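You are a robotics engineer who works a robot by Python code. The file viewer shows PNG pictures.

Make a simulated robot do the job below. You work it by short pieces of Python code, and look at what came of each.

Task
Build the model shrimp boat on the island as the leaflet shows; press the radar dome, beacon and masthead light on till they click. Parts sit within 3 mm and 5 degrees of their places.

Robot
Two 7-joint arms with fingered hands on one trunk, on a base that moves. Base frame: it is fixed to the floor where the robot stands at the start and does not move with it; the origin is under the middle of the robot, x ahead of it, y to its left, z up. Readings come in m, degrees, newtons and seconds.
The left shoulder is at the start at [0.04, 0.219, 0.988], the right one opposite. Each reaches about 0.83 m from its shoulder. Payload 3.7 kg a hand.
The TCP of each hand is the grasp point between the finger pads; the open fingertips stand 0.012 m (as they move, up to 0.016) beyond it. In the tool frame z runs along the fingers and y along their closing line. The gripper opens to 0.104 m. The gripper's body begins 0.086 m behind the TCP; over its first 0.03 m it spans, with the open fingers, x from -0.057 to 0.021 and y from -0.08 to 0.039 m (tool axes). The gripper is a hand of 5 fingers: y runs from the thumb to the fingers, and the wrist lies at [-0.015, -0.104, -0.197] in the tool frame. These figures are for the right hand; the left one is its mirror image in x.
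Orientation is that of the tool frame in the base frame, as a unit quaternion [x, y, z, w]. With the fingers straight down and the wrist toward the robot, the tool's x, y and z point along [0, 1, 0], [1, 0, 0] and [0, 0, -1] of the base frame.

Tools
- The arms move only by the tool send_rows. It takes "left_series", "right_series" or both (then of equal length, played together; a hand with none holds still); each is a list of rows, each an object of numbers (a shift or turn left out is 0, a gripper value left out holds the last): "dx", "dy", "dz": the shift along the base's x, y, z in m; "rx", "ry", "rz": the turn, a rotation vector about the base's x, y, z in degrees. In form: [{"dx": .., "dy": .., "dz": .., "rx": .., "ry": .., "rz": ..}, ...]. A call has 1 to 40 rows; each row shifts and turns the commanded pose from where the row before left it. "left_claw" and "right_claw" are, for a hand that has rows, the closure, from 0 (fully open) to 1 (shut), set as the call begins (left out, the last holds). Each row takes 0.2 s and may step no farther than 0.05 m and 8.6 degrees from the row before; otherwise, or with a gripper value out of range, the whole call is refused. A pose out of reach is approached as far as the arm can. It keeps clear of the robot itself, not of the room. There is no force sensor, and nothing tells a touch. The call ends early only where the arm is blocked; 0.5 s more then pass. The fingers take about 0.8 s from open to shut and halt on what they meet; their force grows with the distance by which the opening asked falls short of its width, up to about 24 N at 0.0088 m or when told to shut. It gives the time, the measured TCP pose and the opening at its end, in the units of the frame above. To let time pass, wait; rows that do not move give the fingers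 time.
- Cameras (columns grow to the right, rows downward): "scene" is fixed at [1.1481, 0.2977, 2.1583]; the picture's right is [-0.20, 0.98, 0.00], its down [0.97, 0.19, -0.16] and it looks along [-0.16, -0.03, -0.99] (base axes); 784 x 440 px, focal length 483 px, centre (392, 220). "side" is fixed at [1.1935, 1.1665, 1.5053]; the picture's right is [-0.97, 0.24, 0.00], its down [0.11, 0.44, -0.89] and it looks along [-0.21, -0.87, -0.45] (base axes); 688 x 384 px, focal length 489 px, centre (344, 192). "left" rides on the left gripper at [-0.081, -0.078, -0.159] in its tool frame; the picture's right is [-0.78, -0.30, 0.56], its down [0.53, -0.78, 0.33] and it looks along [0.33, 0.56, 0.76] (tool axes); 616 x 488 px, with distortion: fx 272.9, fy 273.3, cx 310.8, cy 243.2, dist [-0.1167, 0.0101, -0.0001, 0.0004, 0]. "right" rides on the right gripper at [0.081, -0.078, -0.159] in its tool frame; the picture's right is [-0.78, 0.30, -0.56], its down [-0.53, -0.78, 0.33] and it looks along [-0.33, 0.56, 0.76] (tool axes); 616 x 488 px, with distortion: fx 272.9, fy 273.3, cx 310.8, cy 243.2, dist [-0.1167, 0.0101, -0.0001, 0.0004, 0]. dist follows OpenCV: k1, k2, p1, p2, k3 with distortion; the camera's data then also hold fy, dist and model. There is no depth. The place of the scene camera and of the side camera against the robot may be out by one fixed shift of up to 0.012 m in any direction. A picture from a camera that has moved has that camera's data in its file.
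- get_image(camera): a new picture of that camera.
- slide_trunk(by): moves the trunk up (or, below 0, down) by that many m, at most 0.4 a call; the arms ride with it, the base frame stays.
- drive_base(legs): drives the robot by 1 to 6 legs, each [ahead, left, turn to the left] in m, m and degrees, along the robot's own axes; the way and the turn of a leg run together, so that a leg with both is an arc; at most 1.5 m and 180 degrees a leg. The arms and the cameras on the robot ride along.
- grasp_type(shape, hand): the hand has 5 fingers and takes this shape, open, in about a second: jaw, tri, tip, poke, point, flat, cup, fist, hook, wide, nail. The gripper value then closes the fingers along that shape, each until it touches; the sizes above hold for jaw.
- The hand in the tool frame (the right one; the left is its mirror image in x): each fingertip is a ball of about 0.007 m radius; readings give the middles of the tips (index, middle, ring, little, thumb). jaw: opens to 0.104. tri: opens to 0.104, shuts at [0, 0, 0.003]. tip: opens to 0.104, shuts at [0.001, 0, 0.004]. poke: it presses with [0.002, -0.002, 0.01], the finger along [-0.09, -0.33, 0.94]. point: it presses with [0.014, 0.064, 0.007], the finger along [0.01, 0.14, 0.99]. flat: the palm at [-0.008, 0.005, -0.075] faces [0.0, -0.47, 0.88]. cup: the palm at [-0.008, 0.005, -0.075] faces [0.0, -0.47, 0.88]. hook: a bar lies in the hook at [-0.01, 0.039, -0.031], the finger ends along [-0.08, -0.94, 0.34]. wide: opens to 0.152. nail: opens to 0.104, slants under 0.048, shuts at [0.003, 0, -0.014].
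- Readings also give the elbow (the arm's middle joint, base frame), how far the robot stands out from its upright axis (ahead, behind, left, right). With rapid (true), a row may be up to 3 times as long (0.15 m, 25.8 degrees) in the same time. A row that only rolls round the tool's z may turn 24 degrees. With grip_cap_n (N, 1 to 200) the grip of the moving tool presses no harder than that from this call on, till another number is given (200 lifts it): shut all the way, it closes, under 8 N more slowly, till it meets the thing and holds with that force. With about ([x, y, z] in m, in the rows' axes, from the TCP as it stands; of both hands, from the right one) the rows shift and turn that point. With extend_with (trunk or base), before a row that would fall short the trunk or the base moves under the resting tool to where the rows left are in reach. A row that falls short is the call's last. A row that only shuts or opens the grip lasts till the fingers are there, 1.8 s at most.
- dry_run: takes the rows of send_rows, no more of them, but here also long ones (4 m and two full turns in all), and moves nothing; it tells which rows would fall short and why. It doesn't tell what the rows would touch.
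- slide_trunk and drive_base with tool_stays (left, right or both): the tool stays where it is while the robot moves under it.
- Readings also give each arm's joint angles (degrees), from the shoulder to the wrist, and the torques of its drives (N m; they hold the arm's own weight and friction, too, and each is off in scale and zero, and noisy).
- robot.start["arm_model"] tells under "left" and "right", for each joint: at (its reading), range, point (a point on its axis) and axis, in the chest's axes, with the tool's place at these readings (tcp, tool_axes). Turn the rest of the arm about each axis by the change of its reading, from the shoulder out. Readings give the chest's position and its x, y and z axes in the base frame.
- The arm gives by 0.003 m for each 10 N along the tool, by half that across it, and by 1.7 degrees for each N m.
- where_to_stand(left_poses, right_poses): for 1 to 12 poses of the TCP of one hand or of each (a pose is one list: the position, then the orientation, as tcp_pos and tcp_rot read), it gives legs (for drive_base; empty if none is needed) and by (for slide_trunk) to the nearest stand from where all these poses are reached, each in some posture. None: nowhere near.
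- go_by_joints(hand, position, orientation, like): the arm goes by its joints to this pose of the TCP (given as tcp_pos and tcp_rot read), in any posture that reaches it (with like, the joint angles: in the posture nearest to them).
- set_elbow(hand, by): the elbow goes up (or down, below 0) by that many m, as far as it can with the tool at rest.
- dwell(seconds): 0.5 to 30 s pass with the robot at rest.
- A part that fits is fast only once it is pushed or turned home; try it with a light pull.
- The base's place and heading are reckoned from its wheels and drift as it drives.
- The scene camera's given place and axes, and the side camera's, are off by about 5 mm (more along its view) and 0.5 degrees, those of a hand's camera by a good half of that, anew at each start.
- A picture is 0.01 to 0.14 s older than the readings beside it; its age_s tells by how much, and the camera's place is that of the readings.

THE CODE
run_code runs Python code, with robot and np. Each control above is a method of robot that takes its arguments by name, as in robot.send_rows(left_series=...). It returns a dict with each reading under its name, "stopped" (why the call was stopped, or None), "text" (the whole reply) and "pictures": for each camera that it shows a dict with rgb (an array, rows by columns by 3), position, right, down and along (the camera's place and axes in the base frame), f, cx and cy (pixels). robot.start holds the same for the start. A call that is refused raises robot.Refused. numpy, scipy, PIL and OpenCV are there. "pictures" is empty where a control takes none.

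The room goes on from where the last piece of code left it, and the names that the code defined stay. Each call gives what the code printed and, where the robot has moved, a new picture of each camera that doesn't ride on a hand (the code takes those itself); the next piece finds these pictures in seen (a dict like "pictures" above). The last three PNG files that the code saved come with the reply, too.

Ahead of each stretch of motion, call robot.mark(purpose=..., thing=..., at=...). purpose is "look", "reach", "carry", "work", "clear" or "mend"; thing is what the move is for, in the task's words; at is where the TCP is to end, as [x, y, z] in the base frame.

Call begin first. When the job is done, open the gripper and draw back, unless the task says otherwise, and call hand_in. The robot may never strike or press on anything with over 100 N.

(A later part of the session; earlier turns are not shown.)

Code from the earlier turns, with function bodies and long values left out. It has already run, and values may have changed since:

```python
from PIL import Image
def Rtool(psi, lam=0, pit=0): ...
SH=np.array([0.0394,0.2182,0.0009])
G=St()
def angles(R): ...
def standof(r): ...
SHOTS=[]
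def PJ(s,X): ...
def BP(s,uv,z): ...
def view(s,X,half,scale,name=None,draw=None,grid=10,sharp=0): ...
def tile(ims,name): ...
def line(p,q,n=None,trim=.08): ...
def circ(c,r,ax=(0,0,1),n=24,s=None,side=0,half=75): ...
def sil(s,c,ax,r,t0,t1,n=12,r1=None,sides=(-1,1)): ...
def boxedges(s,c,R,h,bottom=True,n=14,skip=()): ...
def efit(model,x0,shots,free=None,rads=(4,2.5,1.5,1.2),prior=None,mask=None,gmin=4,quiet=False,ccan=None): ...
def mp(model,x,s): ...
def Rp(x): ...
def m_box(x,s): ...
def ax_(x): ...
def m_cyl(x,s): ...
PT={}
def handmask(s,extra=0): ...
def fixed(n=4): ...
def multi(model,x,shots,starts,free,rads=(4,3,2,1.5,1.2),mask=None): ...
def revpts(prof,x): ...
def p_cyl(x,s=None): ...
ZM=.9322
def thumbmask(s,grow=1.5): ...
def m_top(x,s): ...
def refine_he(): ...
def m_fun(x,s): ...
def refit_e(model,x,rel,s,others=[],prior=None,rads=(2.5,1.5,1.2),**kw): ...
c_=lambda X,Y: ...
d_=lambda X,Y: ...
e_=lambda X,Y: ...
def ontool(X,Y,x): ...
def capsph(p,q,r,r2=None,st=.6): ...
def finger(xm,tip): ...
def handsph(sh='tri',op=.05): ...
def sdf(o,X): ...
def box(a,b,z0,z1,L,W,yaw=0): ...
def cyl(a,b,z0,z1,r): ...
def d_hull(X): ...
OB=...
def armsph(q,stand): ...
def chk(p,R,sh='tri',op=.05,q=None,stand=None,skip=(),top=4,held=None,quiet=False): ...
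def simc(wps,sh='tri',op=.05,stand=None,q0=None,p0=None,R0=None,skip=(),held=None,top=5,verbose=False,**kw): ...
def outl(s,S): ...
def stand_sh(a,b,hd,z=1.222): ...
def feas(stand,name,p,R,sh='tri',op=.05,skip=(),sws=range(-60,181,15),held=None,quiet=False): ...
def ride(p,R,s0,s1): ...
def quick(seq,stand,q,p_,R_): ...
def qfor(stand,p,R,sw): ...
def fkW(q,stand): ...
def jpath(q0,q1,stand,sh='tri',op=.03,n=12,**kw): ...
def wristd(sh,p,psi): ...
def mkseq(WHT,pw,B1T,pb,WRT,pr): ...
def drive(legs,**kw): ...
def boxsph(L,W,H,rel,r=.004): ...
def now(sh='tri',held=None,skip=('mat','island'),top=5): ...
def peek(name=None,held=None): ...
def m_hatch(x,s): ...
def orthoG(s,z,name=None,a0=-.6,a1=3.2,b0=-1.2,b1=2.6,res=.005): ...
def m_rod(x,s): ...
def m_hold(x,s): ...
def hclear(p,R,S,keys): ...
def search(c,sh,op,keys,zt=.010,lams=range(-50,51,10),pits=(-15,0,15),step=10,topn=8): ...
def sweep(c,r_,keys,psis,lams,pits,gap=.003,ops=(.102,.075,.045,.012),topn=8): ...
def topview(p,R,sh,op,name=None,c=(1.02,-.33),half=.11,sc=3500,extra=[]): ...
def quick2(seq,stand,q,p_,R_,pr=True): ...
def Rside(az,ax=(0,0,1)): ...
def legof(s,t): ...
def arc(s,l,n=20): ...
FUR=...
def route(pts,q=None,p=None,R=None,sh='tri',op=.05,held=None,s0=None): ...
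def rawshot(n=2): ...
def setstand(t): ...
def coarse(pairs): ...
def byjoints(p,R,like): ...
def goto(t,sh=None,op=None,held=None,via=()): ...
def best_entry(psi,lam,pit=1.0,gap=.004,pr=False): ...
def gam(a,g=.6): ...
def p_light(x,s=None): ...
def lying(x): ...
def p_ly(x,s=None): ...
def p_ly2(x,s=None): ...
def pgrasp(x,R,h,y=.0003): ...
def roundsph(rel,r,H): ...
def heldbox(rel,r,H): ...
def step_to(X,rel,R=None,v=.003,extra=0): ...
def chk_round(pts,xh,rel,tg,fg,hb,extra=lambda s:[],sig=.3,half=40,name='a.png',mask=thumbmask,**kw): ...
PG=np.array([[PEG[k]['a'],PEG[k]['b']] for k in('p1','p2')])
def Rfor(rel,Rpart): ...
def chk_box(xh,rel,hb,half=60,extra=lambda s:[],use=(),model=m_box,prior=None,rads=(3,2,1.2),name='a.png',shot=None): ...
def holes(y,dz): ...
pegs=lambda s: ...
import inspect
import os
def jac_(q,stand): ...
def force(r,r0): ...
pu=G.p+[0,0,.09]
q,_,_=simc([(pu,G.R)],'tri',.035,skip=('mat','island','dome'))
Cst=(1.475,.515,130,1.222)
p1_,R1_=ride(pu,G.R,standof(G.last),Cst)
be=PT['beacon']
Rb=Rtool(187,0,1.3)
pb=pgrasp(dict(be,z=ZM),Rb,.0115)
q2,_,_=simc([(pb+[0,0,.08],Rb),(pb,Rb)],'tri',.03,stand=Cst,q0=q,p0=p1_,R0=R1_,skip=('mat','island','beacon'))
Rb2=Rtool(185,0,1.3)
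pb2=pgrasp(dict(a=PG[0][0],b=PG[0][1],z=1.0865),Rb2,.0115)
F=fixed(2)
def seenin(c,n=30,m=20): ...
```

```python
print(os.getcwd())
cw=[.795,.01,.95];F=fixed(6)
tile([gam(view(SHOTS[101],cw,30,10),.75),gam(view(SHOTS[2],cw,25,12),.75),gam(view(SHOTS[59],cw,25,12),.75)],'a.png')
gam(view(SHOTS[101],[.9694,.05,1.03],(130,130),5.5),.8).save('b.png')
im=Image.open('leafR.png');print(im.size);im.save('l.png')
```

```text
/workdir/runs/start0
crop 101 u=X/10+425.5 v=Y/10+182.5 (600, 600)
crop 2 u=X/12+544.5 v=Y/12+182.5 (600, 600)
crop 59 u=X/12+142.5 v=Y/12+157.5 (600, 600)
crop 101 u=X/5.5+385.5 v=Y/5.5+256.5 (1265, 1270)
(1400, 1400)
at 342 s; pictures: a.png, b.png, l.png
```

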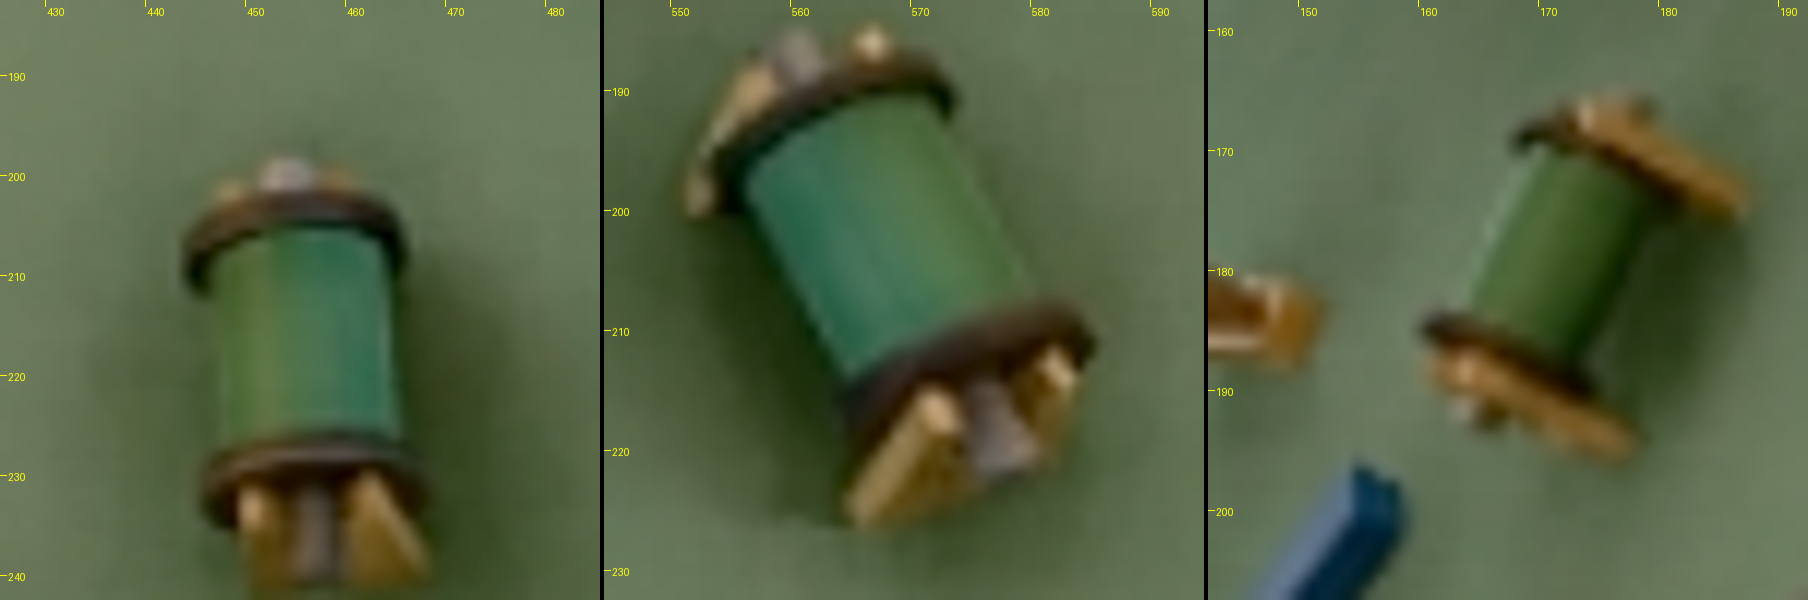

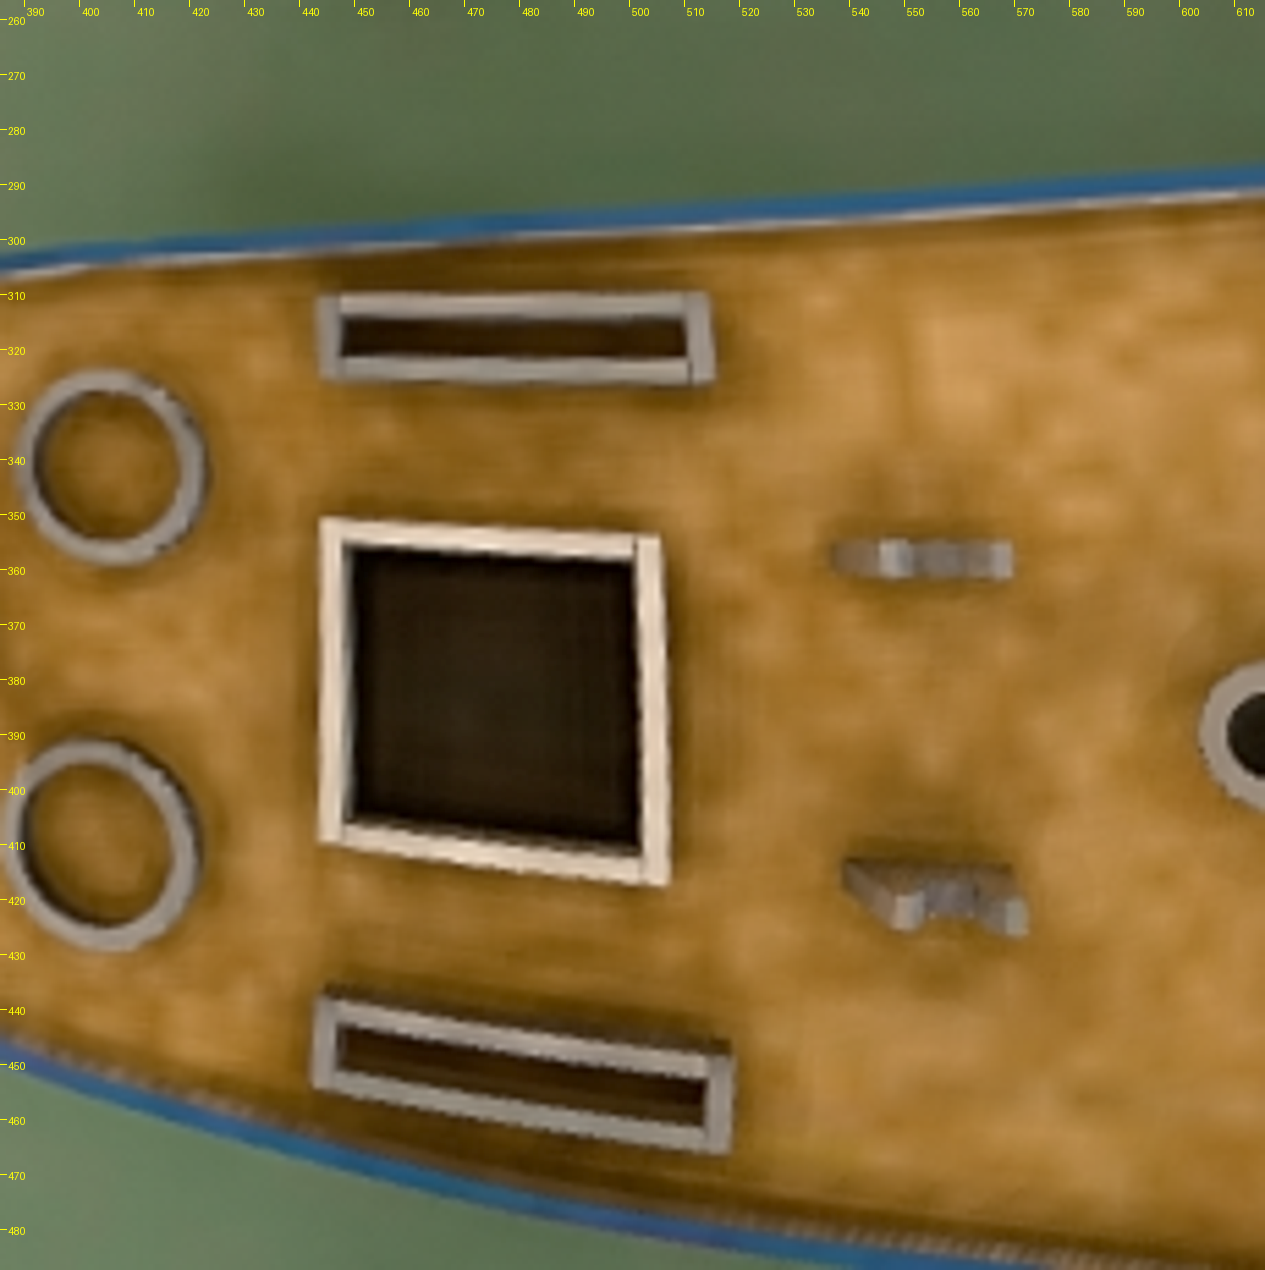

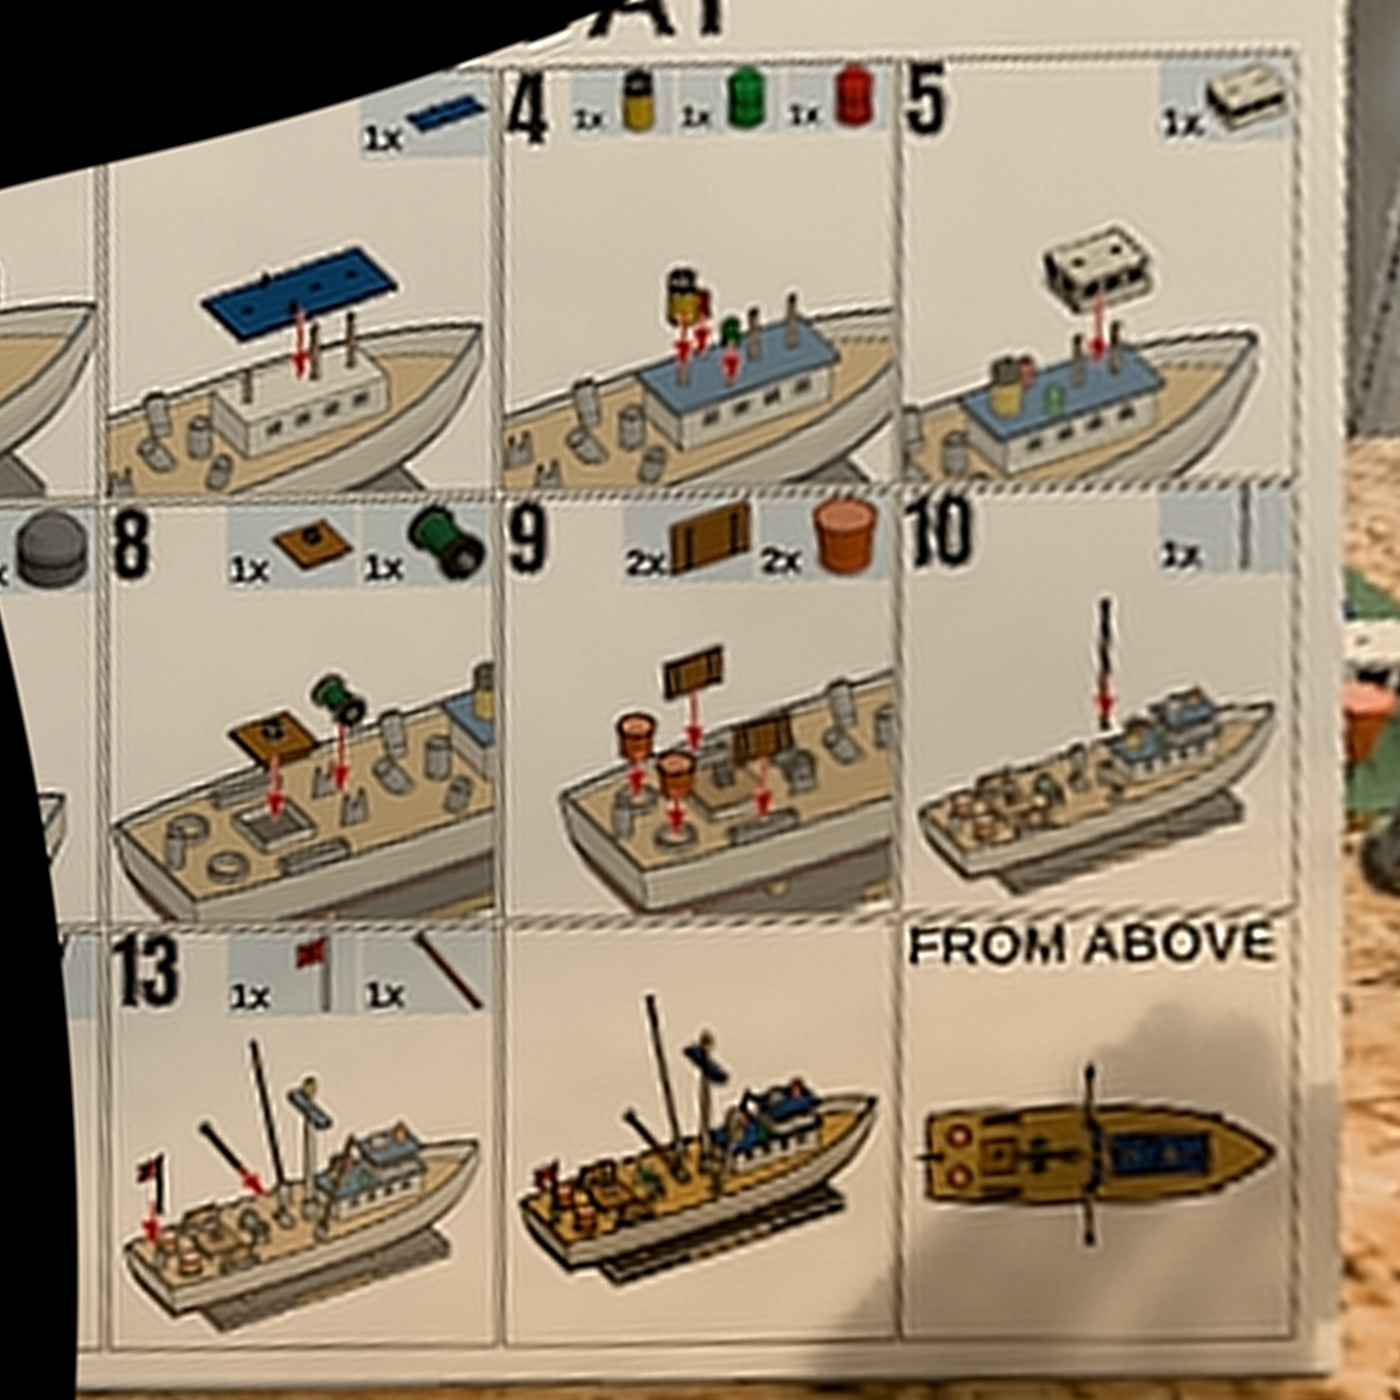

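```python
for nm,cc in (('cradle',[.9694,.075,1.035]),('boomsock',[.9694,.115,1.04]),('ring',[.9694,-.03,1.02]),('osS',[1.015,.143,1.04]),('osP',[.925,.143,1.04])):
    print(nm,[(l[1],l[0],l[2],l[3]) for l in seenin(cc,60,12)])
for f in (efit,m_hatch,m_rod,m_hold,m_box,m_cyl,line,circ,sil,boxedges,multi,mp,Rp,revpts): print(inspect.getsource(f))
```

```text
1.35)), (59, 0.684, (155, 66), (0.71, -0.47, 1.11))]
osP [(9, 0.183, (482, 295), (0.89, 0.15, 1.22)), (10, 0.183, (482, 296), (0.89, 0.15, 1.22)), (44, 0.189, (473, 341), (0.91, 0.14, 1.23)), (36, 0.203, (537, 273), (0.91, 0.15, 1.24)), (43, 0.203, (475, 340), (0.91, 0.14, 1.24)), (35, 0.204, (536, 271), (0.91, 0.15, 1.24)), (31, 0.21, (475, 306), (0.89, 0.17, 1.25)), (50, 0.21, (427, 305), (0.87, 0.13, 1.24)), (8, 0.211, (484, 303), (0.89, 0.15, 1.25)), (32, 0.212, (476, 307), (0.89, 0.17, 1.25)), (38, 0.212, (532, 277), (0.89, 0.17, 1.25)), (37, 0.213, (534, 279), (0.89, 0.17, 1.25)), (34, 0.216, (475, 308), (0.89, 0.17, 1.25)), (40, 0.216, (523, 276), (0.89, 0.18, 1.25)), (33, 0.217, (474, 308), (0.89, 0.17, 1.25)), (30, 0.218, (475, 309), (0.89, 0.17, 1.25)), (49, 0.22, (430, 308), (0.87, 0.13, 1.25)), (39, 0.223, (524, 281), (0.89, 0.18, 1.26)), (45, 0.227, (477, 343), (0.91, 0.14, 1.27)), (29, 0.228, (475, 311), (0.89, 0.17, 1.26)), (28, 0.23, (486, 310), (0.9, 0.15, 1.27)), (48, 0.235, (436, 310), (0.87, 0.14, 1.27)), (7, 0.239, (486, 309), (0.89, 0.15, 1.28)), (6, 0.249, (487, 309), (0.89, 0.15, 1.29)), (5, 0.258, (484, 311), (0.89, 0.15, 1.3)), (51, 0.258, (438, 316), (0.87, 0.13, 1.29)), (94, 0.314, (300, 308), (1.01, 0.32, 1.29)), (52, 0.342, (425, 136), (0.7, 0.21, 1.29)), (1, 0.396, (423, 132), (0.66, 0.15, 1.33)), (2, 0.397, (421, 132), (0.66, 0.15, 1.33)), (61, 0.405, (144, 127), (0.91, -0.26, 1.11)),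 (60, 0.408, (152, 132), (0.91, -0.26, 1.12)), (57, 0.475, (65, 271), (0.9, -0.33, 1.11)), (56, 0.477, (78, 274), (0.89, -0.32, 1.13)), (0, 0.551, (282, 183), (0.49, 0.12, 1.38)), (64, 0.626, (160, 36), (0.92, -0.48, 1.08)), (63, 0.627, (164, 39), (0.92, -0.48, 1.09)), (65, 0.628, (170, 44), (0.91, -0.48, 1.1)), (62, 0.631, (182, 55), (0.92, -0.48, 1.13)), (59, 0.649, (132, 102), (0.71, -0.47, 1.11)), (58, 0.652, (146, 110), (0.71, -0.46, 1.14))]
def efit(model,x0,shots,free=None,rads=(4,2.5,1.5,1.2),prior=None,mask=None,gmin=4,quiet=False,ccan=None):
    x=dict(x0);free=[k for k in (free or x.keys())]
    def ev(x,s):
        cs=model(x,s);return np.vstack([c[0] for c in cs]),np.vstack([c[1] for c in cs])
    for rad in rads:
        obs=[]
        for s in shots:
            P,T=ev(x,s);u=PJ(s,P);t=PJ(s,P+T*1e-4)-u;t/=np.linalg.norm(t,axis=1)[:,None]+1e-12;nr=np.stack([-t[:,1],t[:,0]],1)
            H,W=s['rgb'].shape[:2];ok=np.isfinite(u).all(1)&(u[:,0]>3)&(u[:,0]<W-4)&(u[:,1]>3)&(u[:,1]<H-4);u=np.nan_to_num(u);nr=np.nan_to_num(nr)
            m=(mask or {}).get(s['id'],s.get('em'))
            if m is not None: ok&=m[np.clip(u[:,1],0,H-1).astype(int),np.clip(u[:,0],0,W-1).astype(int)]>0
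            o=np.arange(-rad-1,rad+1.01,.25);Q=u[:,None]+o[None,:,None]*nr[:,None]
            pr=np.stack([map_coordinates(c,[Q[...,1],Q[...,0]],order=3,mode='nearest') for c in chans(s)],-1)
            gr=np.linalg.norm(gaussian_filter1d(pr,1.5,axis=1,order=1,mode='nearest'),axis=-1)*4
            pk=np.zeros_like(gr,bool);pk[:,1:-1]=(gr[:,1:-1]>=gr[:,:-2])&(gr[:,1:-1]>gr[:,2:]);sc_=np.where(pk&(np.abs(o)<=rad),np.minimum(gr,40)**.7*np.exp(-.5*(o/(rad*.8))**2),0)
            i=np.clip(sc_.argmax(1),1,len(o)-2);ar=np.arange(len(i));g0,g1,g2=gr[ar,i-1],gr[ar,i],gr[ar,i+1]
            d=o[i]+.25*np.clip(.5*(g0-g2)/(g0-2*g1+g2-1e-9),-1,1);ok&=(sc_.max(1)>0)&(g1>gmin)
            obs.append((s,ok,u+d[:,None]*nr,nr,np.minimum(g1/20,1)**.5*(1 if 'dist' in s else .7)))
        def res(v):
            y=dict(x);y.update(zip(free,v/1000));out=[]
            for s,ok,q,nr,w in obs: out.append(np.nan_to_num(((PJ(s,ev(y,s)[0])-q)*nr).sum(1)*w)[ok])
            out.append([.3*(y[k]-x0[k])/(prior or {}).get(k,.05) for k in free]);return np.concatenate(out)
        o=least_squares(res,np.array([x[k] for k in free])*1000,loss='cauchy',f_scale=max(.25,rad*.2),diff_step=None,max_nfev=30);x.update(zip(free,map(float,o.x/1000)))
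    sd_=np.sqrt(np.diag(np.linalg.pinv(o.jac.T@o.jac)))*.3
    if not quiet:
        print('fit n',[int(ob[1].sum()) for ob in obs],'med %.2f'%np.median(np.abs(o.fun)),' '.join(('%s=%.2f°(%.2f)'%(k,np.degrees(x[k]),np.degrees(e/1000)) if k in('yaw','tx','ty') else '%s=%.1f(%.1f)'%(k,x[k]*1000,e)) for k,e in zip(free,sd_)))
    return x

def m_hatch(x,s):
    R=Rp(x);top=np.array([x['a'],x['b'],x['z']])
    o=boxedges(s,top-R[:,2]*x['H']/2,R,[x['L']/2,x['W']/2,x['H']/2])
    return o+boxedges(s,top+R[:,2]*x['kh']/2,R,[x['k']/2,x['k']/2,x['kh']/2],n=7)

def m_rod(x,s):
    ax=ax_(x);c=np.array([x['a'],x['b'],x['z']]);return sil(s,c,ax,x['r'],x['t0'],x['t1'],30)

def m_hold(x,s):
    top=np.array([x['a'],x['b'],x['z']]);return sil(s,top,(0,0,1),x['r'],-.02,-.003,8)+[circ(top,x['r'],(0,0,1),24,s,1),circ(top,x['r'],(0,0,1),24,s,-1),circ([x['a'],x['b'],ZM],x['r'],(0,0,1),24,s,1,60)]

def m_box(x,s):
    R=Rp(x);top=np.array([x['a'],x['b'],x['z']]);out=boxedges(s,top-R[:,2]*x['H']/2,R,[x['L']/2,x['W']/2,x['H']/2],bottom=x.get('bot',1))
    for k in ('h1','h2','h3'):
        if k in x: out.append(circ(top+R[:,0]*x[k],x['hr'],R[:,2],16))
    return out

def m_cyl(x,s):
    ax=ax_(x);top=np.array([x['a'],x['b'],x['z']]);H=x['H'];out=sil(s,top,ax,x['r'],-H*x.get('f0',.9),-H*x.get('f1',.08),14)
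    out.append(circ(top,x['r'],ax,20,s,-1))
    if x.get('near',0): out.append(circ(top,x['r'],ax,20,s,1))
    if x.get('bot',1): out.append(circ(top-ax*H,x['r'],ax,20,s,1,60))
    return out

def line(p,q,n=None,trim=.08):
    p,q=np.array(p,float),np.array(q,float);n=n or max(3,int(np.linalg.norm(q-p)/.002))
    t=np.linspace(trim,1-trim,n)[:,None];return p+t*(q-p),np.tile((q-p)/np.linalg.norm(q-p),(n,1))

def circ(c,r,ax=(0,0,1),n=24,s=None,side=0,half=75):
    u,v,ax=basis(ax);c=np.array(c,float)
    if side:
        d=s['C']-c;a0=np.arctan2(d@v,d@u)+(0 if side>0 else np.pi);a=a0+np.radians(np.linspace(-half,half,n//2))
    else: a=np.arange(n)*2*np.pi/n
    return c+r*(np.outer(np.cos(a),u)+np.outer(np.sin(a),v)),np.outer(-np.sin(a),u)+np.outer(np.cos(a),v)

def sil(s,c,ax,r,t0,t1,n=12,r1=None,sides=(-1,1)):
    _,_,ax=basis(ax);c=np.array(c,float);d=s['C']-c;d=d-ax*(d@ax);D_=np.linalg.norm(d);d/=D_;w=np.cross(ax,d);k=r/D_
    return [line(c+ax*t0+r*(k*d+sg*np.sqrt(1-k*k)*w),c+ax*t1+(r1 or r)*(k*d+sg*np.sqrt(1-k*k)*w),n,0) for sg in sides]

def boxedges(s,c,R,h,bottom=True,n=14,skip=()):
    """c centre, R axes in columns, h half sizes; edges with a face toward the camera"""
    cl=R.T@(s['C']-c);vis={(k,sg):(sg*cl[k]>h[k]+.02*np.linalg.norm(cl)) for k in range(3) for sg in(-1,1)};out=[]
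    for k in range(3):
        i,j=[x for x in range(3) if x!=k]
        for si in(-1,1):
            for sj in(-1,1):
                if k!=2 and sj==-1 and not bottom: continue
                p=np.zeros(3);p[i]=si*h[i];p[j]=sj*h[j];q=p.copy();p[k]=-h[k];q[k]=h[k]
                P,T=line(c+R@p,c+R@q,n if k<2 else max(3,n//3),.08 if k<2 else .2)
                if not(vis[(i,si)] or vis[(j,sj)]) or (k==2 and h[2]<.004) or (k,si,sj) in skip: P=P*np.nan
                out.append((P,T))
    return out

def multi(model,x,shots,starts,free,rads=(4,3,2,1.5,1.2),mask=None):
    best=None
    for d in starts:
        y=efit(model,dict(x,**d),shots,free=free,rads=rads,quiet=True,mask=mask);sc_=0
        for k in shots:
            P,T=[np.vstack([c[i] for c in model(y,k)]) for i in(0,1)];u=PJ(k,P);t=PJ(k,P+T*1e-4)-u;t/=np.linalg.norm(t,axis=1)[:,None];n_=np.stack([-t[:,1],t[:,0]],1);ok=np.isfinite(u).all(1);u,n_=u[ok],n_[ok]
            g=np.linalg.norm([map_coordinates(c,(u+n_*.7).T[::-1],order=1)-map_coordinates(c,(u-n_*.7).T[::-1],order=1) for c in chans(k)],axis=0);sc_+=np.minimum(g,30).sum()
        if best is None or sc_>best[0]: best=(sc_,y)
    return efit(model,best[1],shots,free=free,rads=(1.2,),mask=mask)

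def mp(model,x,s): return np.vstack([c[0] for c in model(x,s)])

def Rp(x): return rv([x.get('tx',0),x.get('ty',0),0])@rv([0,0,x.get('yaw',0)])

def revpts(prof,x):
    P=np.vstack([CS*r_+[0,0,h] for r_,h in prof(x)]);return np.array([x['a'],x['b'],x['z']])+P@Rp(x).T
at 342 s; pictures: none, as the robot has not moved
```

```python
cm=[.9694,.115,1.035]
tile([gam(view(SHOTS[50],cm,110,4.3),.8),gam(view(SHOTS[94],cm,70,6.8),.8)],'a.png')
tile([gam(view(SHOTS[52],[.9694,.07,1.035],(80,80),6),.8),gam(view(SHOTS[60],[.9694,.05,1.035],(80,80),6),.8)],'b.png')
tile([gam(view(SHOTS[9],cm,110,4.3),.8),gam(view(F[1],[.9694,.07,1.035],(50,50),9.5),.8)],'l.png')
```

```text
crop 50 u=X/4.3+302.5 v=Y/4.3+130.5 (946, 946)
crop 94 u=X/6.8+214.5 v=Y/6.8+282.5 (952, 952)
crop 52 u=X/6+375.5 v=Y/6+0.5 (960, 960)
crop 60 u=X/6+117.5 v=Y/6+27.5 (960, 960)
crop 9 u=X/4.3+369.5 v=Y/4.3+105.5 (946, 946)
crop side* u=X/9.5+339.5 v=Y/9.5+158.5 (950, 950)
at 342 s; pictures: a.png, b.png, l.png
```

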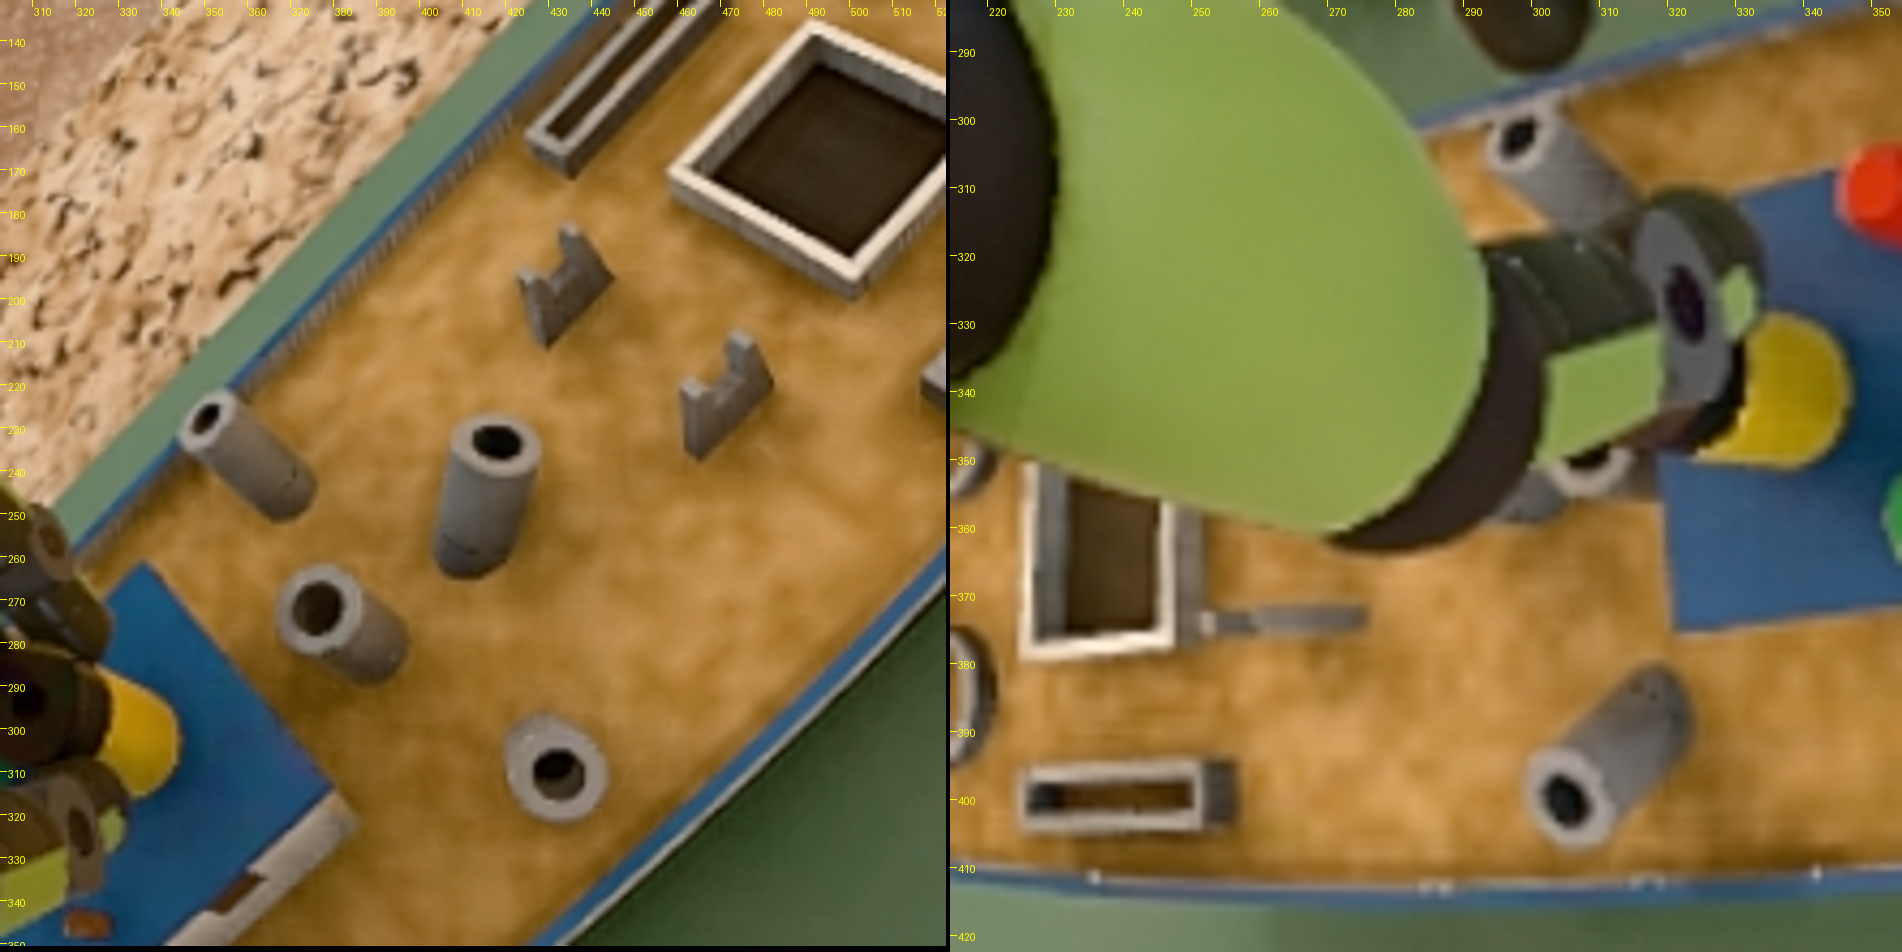

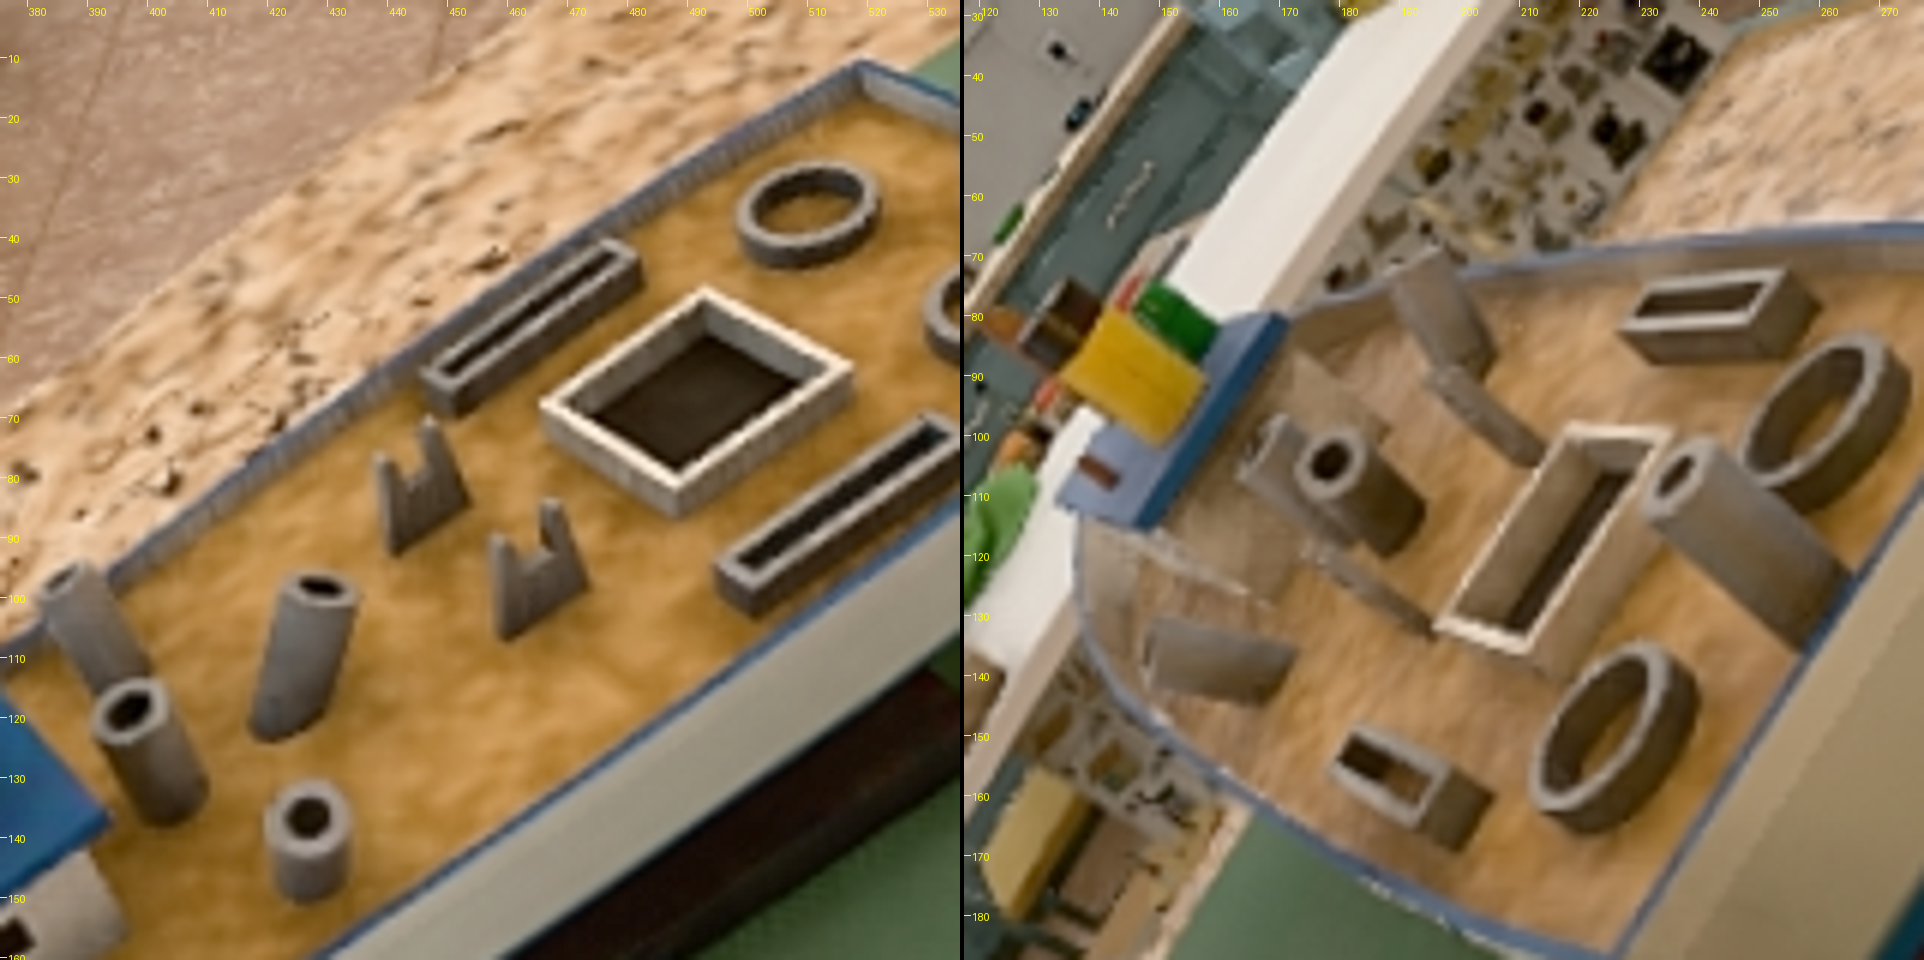

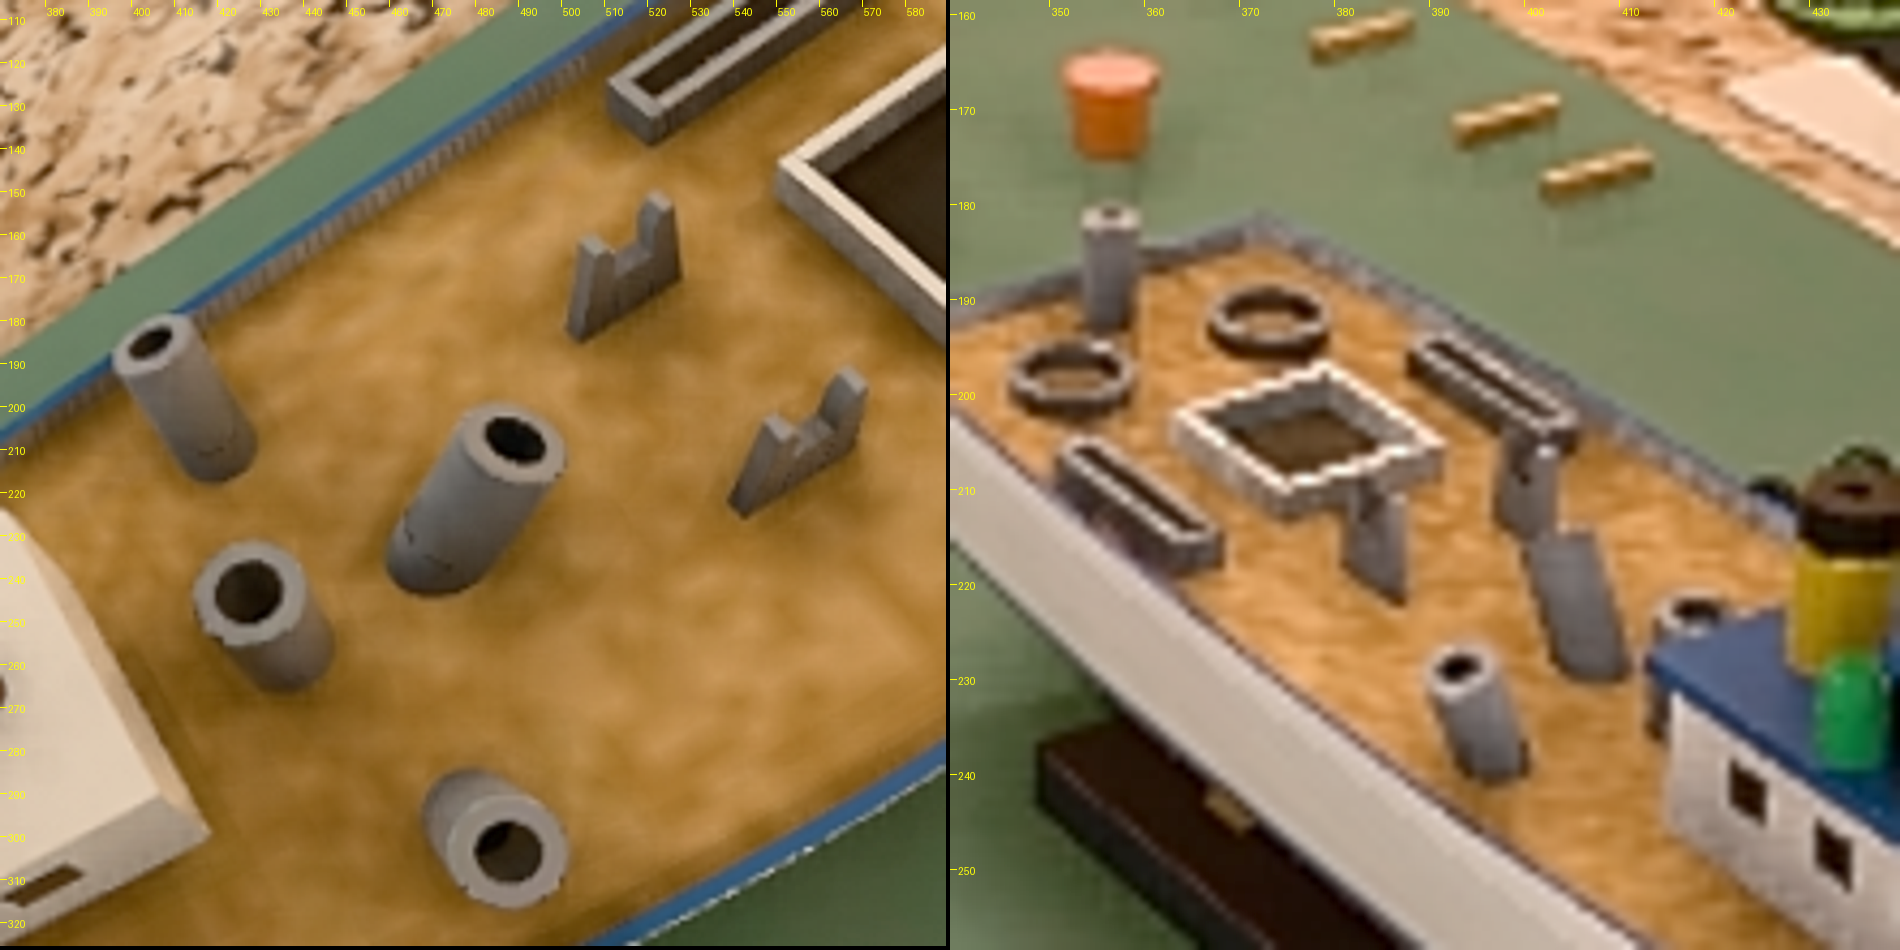

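```python
c50=lambda X,Y:(SHOTS[50],(X/4.3+302.5,Y/4.3+130.5));c9=lambda X,Y:(SHOTS[9],(X/4.3+369.5,Y/4.3+105.5));c52=lambda X,Y:(SHOTS[52],(X/6+375.5,Y/6+.5))
c94=lambda X,Y:(SHOTS[94],((X-950)/6.8+214.5,Y/6.8+282.5));c60=lambda X,Y:(SHOTS[60],((X-964)/6+117.5,Y/6+27.5));c101=lambda X,Y:(SHOTS[101],(X/5.5+385.5,Y/5.5+256.5));csd=lambda X,Y:(F[1],((X-950)/9.5+339.5,Y/9.5+158.5))
def tri_(*obs):
    A_=np.zeros((3,3));b_=np.zeros(3)
    for s,uv in obs:
        P=np.ravel(BP(s,np.array([uv]),1.0));d=P-s['C'];d/=np.linalg.norm(d);M=np.eye(3)-np.outer(d,d);A_+=M;b_+=M@s['C']
    X=np.linalg.solve(A_,b_);print(X,[np.round(np.linalg.norm(PJ(s,X)[0]-uv),1) for s,uv in obs]);return X
TP={}
TP['osS']=tri_(c50(207,417),c9(151,342),c52(62,578),c94(1569,798))
TP['osP']=tri_(c50(558,772),c9(508,851),c52(309,816),c94(1520,136))
TP['boom']=tri_(c50(496,443),c9(514,440),c52(319,586),c60(1331,462))
TP['mast']=tri_(c50(319,607),c9(249,591),c52(129,709))
TP['flag']=tri_(c60(1676,478),csd(1110,214))
TP['Sf']=tri_(c50(525,277),c9(590,244),c101(1015,917),c52(381,456))
TP['Sa']=tri_(c50(569,232),c9(657,199),c101(907,912),c52(428,421))
TP['Pf']=tri_(c50(692,387),c9(777,424),c101(1001,560),c52(496,538))
TP['Pa']=tri_(c50(740,341),c9(847,375),c101(893,559),c52(550,503))
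TP['coSf']=tri_(c50(667,170),c9(777,161),c101(670,885),c52(540,403))
TP['coPa']=tri_(c101(319,518),c52(854,366))
TP['slS']=tri_(c50(526,135),c9(607,82),c101(730,1153),c52(420,372))
TP['ringS']=tri_(c101(103,845),c52(809,203),csd(1071,367))
```

```text
[1.019  0.1426 1.0427] [np.float64(0.3), np.float64(0.4), np.float64(0.1), np.float64(0.6)]
[0.919  0.1429 1.043 ] [np.float64(0.4), np.float64(0.3), np.float64(0.2), np.float64(0.3)]
[0.9693 0.1086 1.04  ] [np.float64(0.2), np.float64(0.2), np.float64(0.5), np.float64(0.6)]
[0.9691 0.1526 1.0449] [np.float64(0.3), np.float64(0.2), np.float64(0.1)]
[ 0.9679 -0.0581  1.0443] [np.float64(0.1), np.float64(0.0)]
[0.9885 0.0808 1.0416] [np.float64(0.6), np.float64(0.6), np.float64(0.5), np.float64(0.3)]
[0.9884 0.0693 1.0419] [np.float64(0.7), np.float64(0.5), np.float64(0.2), np.float64(0.2)]
[0.9496 0.0807 1.0418] [np.float64(0.2), np.float64(0.3), np.float64(0.5), np.float64(0.3)]
[0.9497 0.0691 1.0413] [np.float64(0.6), np.float64(1.2), np.float64(0.4), np.float64(0.1)]
[0.9901 0.044  1.0268] [np.float64(0.3), np.float64(0.5), np.float64(0.3), np.float64(0.3)]
[0.9474 0.0011 1.0261] [np.float64(0.4), np.float64(0.3)]
[1.0213 0.0519 1.0265] [np.float64(0.3), np.float64(0.2), np.float64(0.3), np.float64(0.1)]
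[ 0.9957 -0.0301  1.0243] [np.float64(1.1), np.float64(0.5), np.float64(0.3)]
at 342 s; pictures: none, as the robot has not moved
```

```python
def m_sock(x,s):
    ax=ax_(x);c=np.array([x['a'],x['b'],x['z']]);d=s['C']-c;d/=np.linalg.norm(d);cs=d@ax
    o=sil(s,c,ax,x['r'],-.019,-.003,10)+[circ(c,x['ri'],ax,20),circ(c,x['r'],ax,24,s,-1)]
    nan=lambda k:(k[0]*np.nan,k[1])
    if cs>.97: o[0],o[1]=nan(o[0]),nan(o[1])
    if cs<.3: o[2]=nan(o[2])
    if cs<0: o[3]=nan(o[3])
    return o
def m_frame(x,s):
    R=Rp(x);c=np.array([x['a'],x['b'],x['z']]);o=[]
    for L,W in ((x['L'],x['W']),(x['L']-2*x['t'],x['W']-2*x['t'])):
        P=[c+R@[i*L/2,j*W/2,0] for i,j in((1,1),(1,-1),(-1,-1),(-1,1))]
        o+=[line(P[k],P[(k+1)%4],14 if (W if k%2==0 else L)>.02 else 3,.15) for k in range(4)]
    return o
def m_ring(x,s):
    c=np.array([x['a'],x['b'],x['z']]);return [circ(c,x['r'],n=36),circ(c,x['ri'],n=36)]
for i in (9,50,52,94,101,60,44,36,31,90): SHOTS[i]['em']=handmask(SHOTS[i])
S_=lambda *ii:[SHOTS[i] if i>=0 else F[1] for i in ii]
SK={}
mk=lambda k,tx,ty,r,ri:dict(a=TP[k][0],b=TP[k][1],z=TP[k][2],tx=np.radians(tx),ty=np.radians(ty),r=r,ri=ri)
fr=['a','b','z','tx','ty','r','ri'];pr=dict(tx=.3,ty=.3)
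SK['mast']=efit(m_sock,mk('mast',0,0,.0085,.005),S_(9,50,52,44,31,36),fr,rads=(2,1.5,1.2),prior=pr)
SK['osS']=efit(m_sock,mk('osS',0,22,.0075,.004),S_(9,50,52,44,94,90,-1),fr,rads=(3,2,1.5,1.2),prior=pr)
SK['osP']=efit(m_sock,mk('osP',0,-22,.0075,.004),S_(9,50,52,44,60,36),fr,rads=(3,2,1.5,1.2),prior=pr)
SK['boom']=efit(m_sock,mk('boom',35,0,.008,.0045),S_(9,50,52,44,60,36,-1),fr,rads=(3,2,1.5,1.2),prior=pr)
SK['flag']=efit(m_sock,dict(mk('flag',0,0,.0065,.0035),a=.969),S_(101,60,61,52,-1),fr,rads=(2,1.5,1.2),prior=pr)
FR={}
FR['co']=efit(m_frame,dict(a=.9688,b=.0226,z=1.0265,L=.043,W=.043,t=.003,yaw=0),S_(101,50,52,9,60,-1),rads=(2,1.5,1.2))
FR['slS']=efit(m_frame,dict(a=1.0157,b=.026,z=1.0265,L=.012,W=.052,t=.003,yaw=0),S_(101,50,52,9,94,-1),rads=(2,1.5,1.2))
FR['slP']=efit(m_frame,dict(a=.9222,b=.026,z=1.0265,L=.012,W=.052,t=.003,yaw=0),S_(101,52,60,-1),rads=(2,1.5,1.2))
FR['rS']=efit(m_ring,dict(a=.996,b=-.030,z=1.0243,r=.0145,ri=.0118),S_(101,52,60,-1),rads=(2,1.5,1.2))
FR['rP']=efit(m_ring,dict(a=.942,b=-.030,z=1.0243,r=.0145,ri=.0118),S_(101,52,60,-1),rads=(2,1.5,1.2))
def alldraw(s): return [np.vstack([mp(m_sock,v,s) for v in SK.values()]+[mp(m_ring if k[0]=='r' else m_frame,v,s) for k,v in FR.items()])]
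tile([gam(view(SHOTS[50],cm,110,4.3,draw=alldraw(SHOTS[50])),.8),gam(view(SHOTS[52],[.9694,.04,1.035],(100,80),5,draw=alldraw(SHOTS[52])),.8)],'a.png')
tile([gam(view(SHOTS[101],[.9694,.01,1.03],(120,110),4,draw=alldraw(SHOTS[101])),.8),gam(view(SHOTS[60],[.9694,.05,1.035],(80,80),6,draw=alldraw(SHOTS[60])),.8)],'b.png')
```

```text
fit n [52, 51, 51, 48, 51, 52] med 0.18 a=969.2(0.1) b=152.8(0.0) z=1044.4(0.2) tx=-0.77°(0.29) ty=-1.29°(0.85) r=8.2(0.0) ri=5.1(0.0)
fit n [52, 52, 32, 52, 52, 52, 52] med 0.13 a=1019.1(0.1) b=142.7(0.1) z=1042.7(0.1) tx=-0.03°(0.32) ty=21.98°(0.42) r=7.3(0.0) ri=4.0(0.1)
fit n [51, 32, 51, 52, 31, 51] med 0.19 a=919.1(0.0) b=142.9(0.0) z=1041.9(0.2) tx=-0.26°(0.24) ty=-23.23°(0.67) r=7.4(0.0) ri=4.2(0.0)
fit n [51, 52, 50, 52, 52, 51, 32] med 0.17 a=969.3(0.1) b=108.4(0.0) z=1039.8(0.1) tx=34.27°(0.41) ty=0.71°(0.32) r=8.0(0.0) ri=4.7(0.0)
fit n [47, 52, 50, 52, 52] med 0.21 a=968.6(0.1) b=-56.5(0.1) z=1044.0(0.1) tx=0.63°(0.63) ty=0.32°(0.40) r=6.6(0.0) ri=3.0(0.1)
fit n [110, 112, 112, 68, 112, 112] med 0.14 a=969.0(0.0) b=22.5(0.0) z=1026.1(0.0) L=43.1(0.1) W=43.0(0.1) t=3.0(0.0) yaw=-0.06°(0.11)
fit n [68, 68, 68, 68, 34, 68] med 0.12 a=1016.0(0.0) b=26.6(0.1) z=1026.3(0.1) L=11.7(0.1) W=50.8(0.1) t=2.9(0.0) yaw=-0.10°(0.13)
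fit n [68, 67, 68, 68] med 0.15 a=921.8(0.0) b=26.7(0.1) z=1026.3(0.1) L=11.8(0.1) W=50.9(0.2) t=3.1(0.1) yaw=-0.26°(0.22)
fit n [72, 72, 66, 69] med 0.17 a=995.9(0.1) b=-30.6(0.0) z=1024.0(0.1) r=14.4(0.1) ri=11.4(0.0)
fit n [72, 72, 72, 71] med 0.19 a=941.8(0.1) b=-30.5(0.1) z=1024.0(0.1) r=14.4(0.1) ri=11.4(0.0)
crop 50 u=X/4.3+302.5 v=Y/4.3+130.5 (946, 946)
crop 52 u=X/5+376.5 v=Y/5+-0.5 (1000, 730)
crop 101 u=X/4+334.5 v=Y/4+271.5 (960, 864)
crop 60 u=X/6+117.5 v=Y/6+27.5 (960, 960)
at 342 s; pictures: a.png, b.png
```

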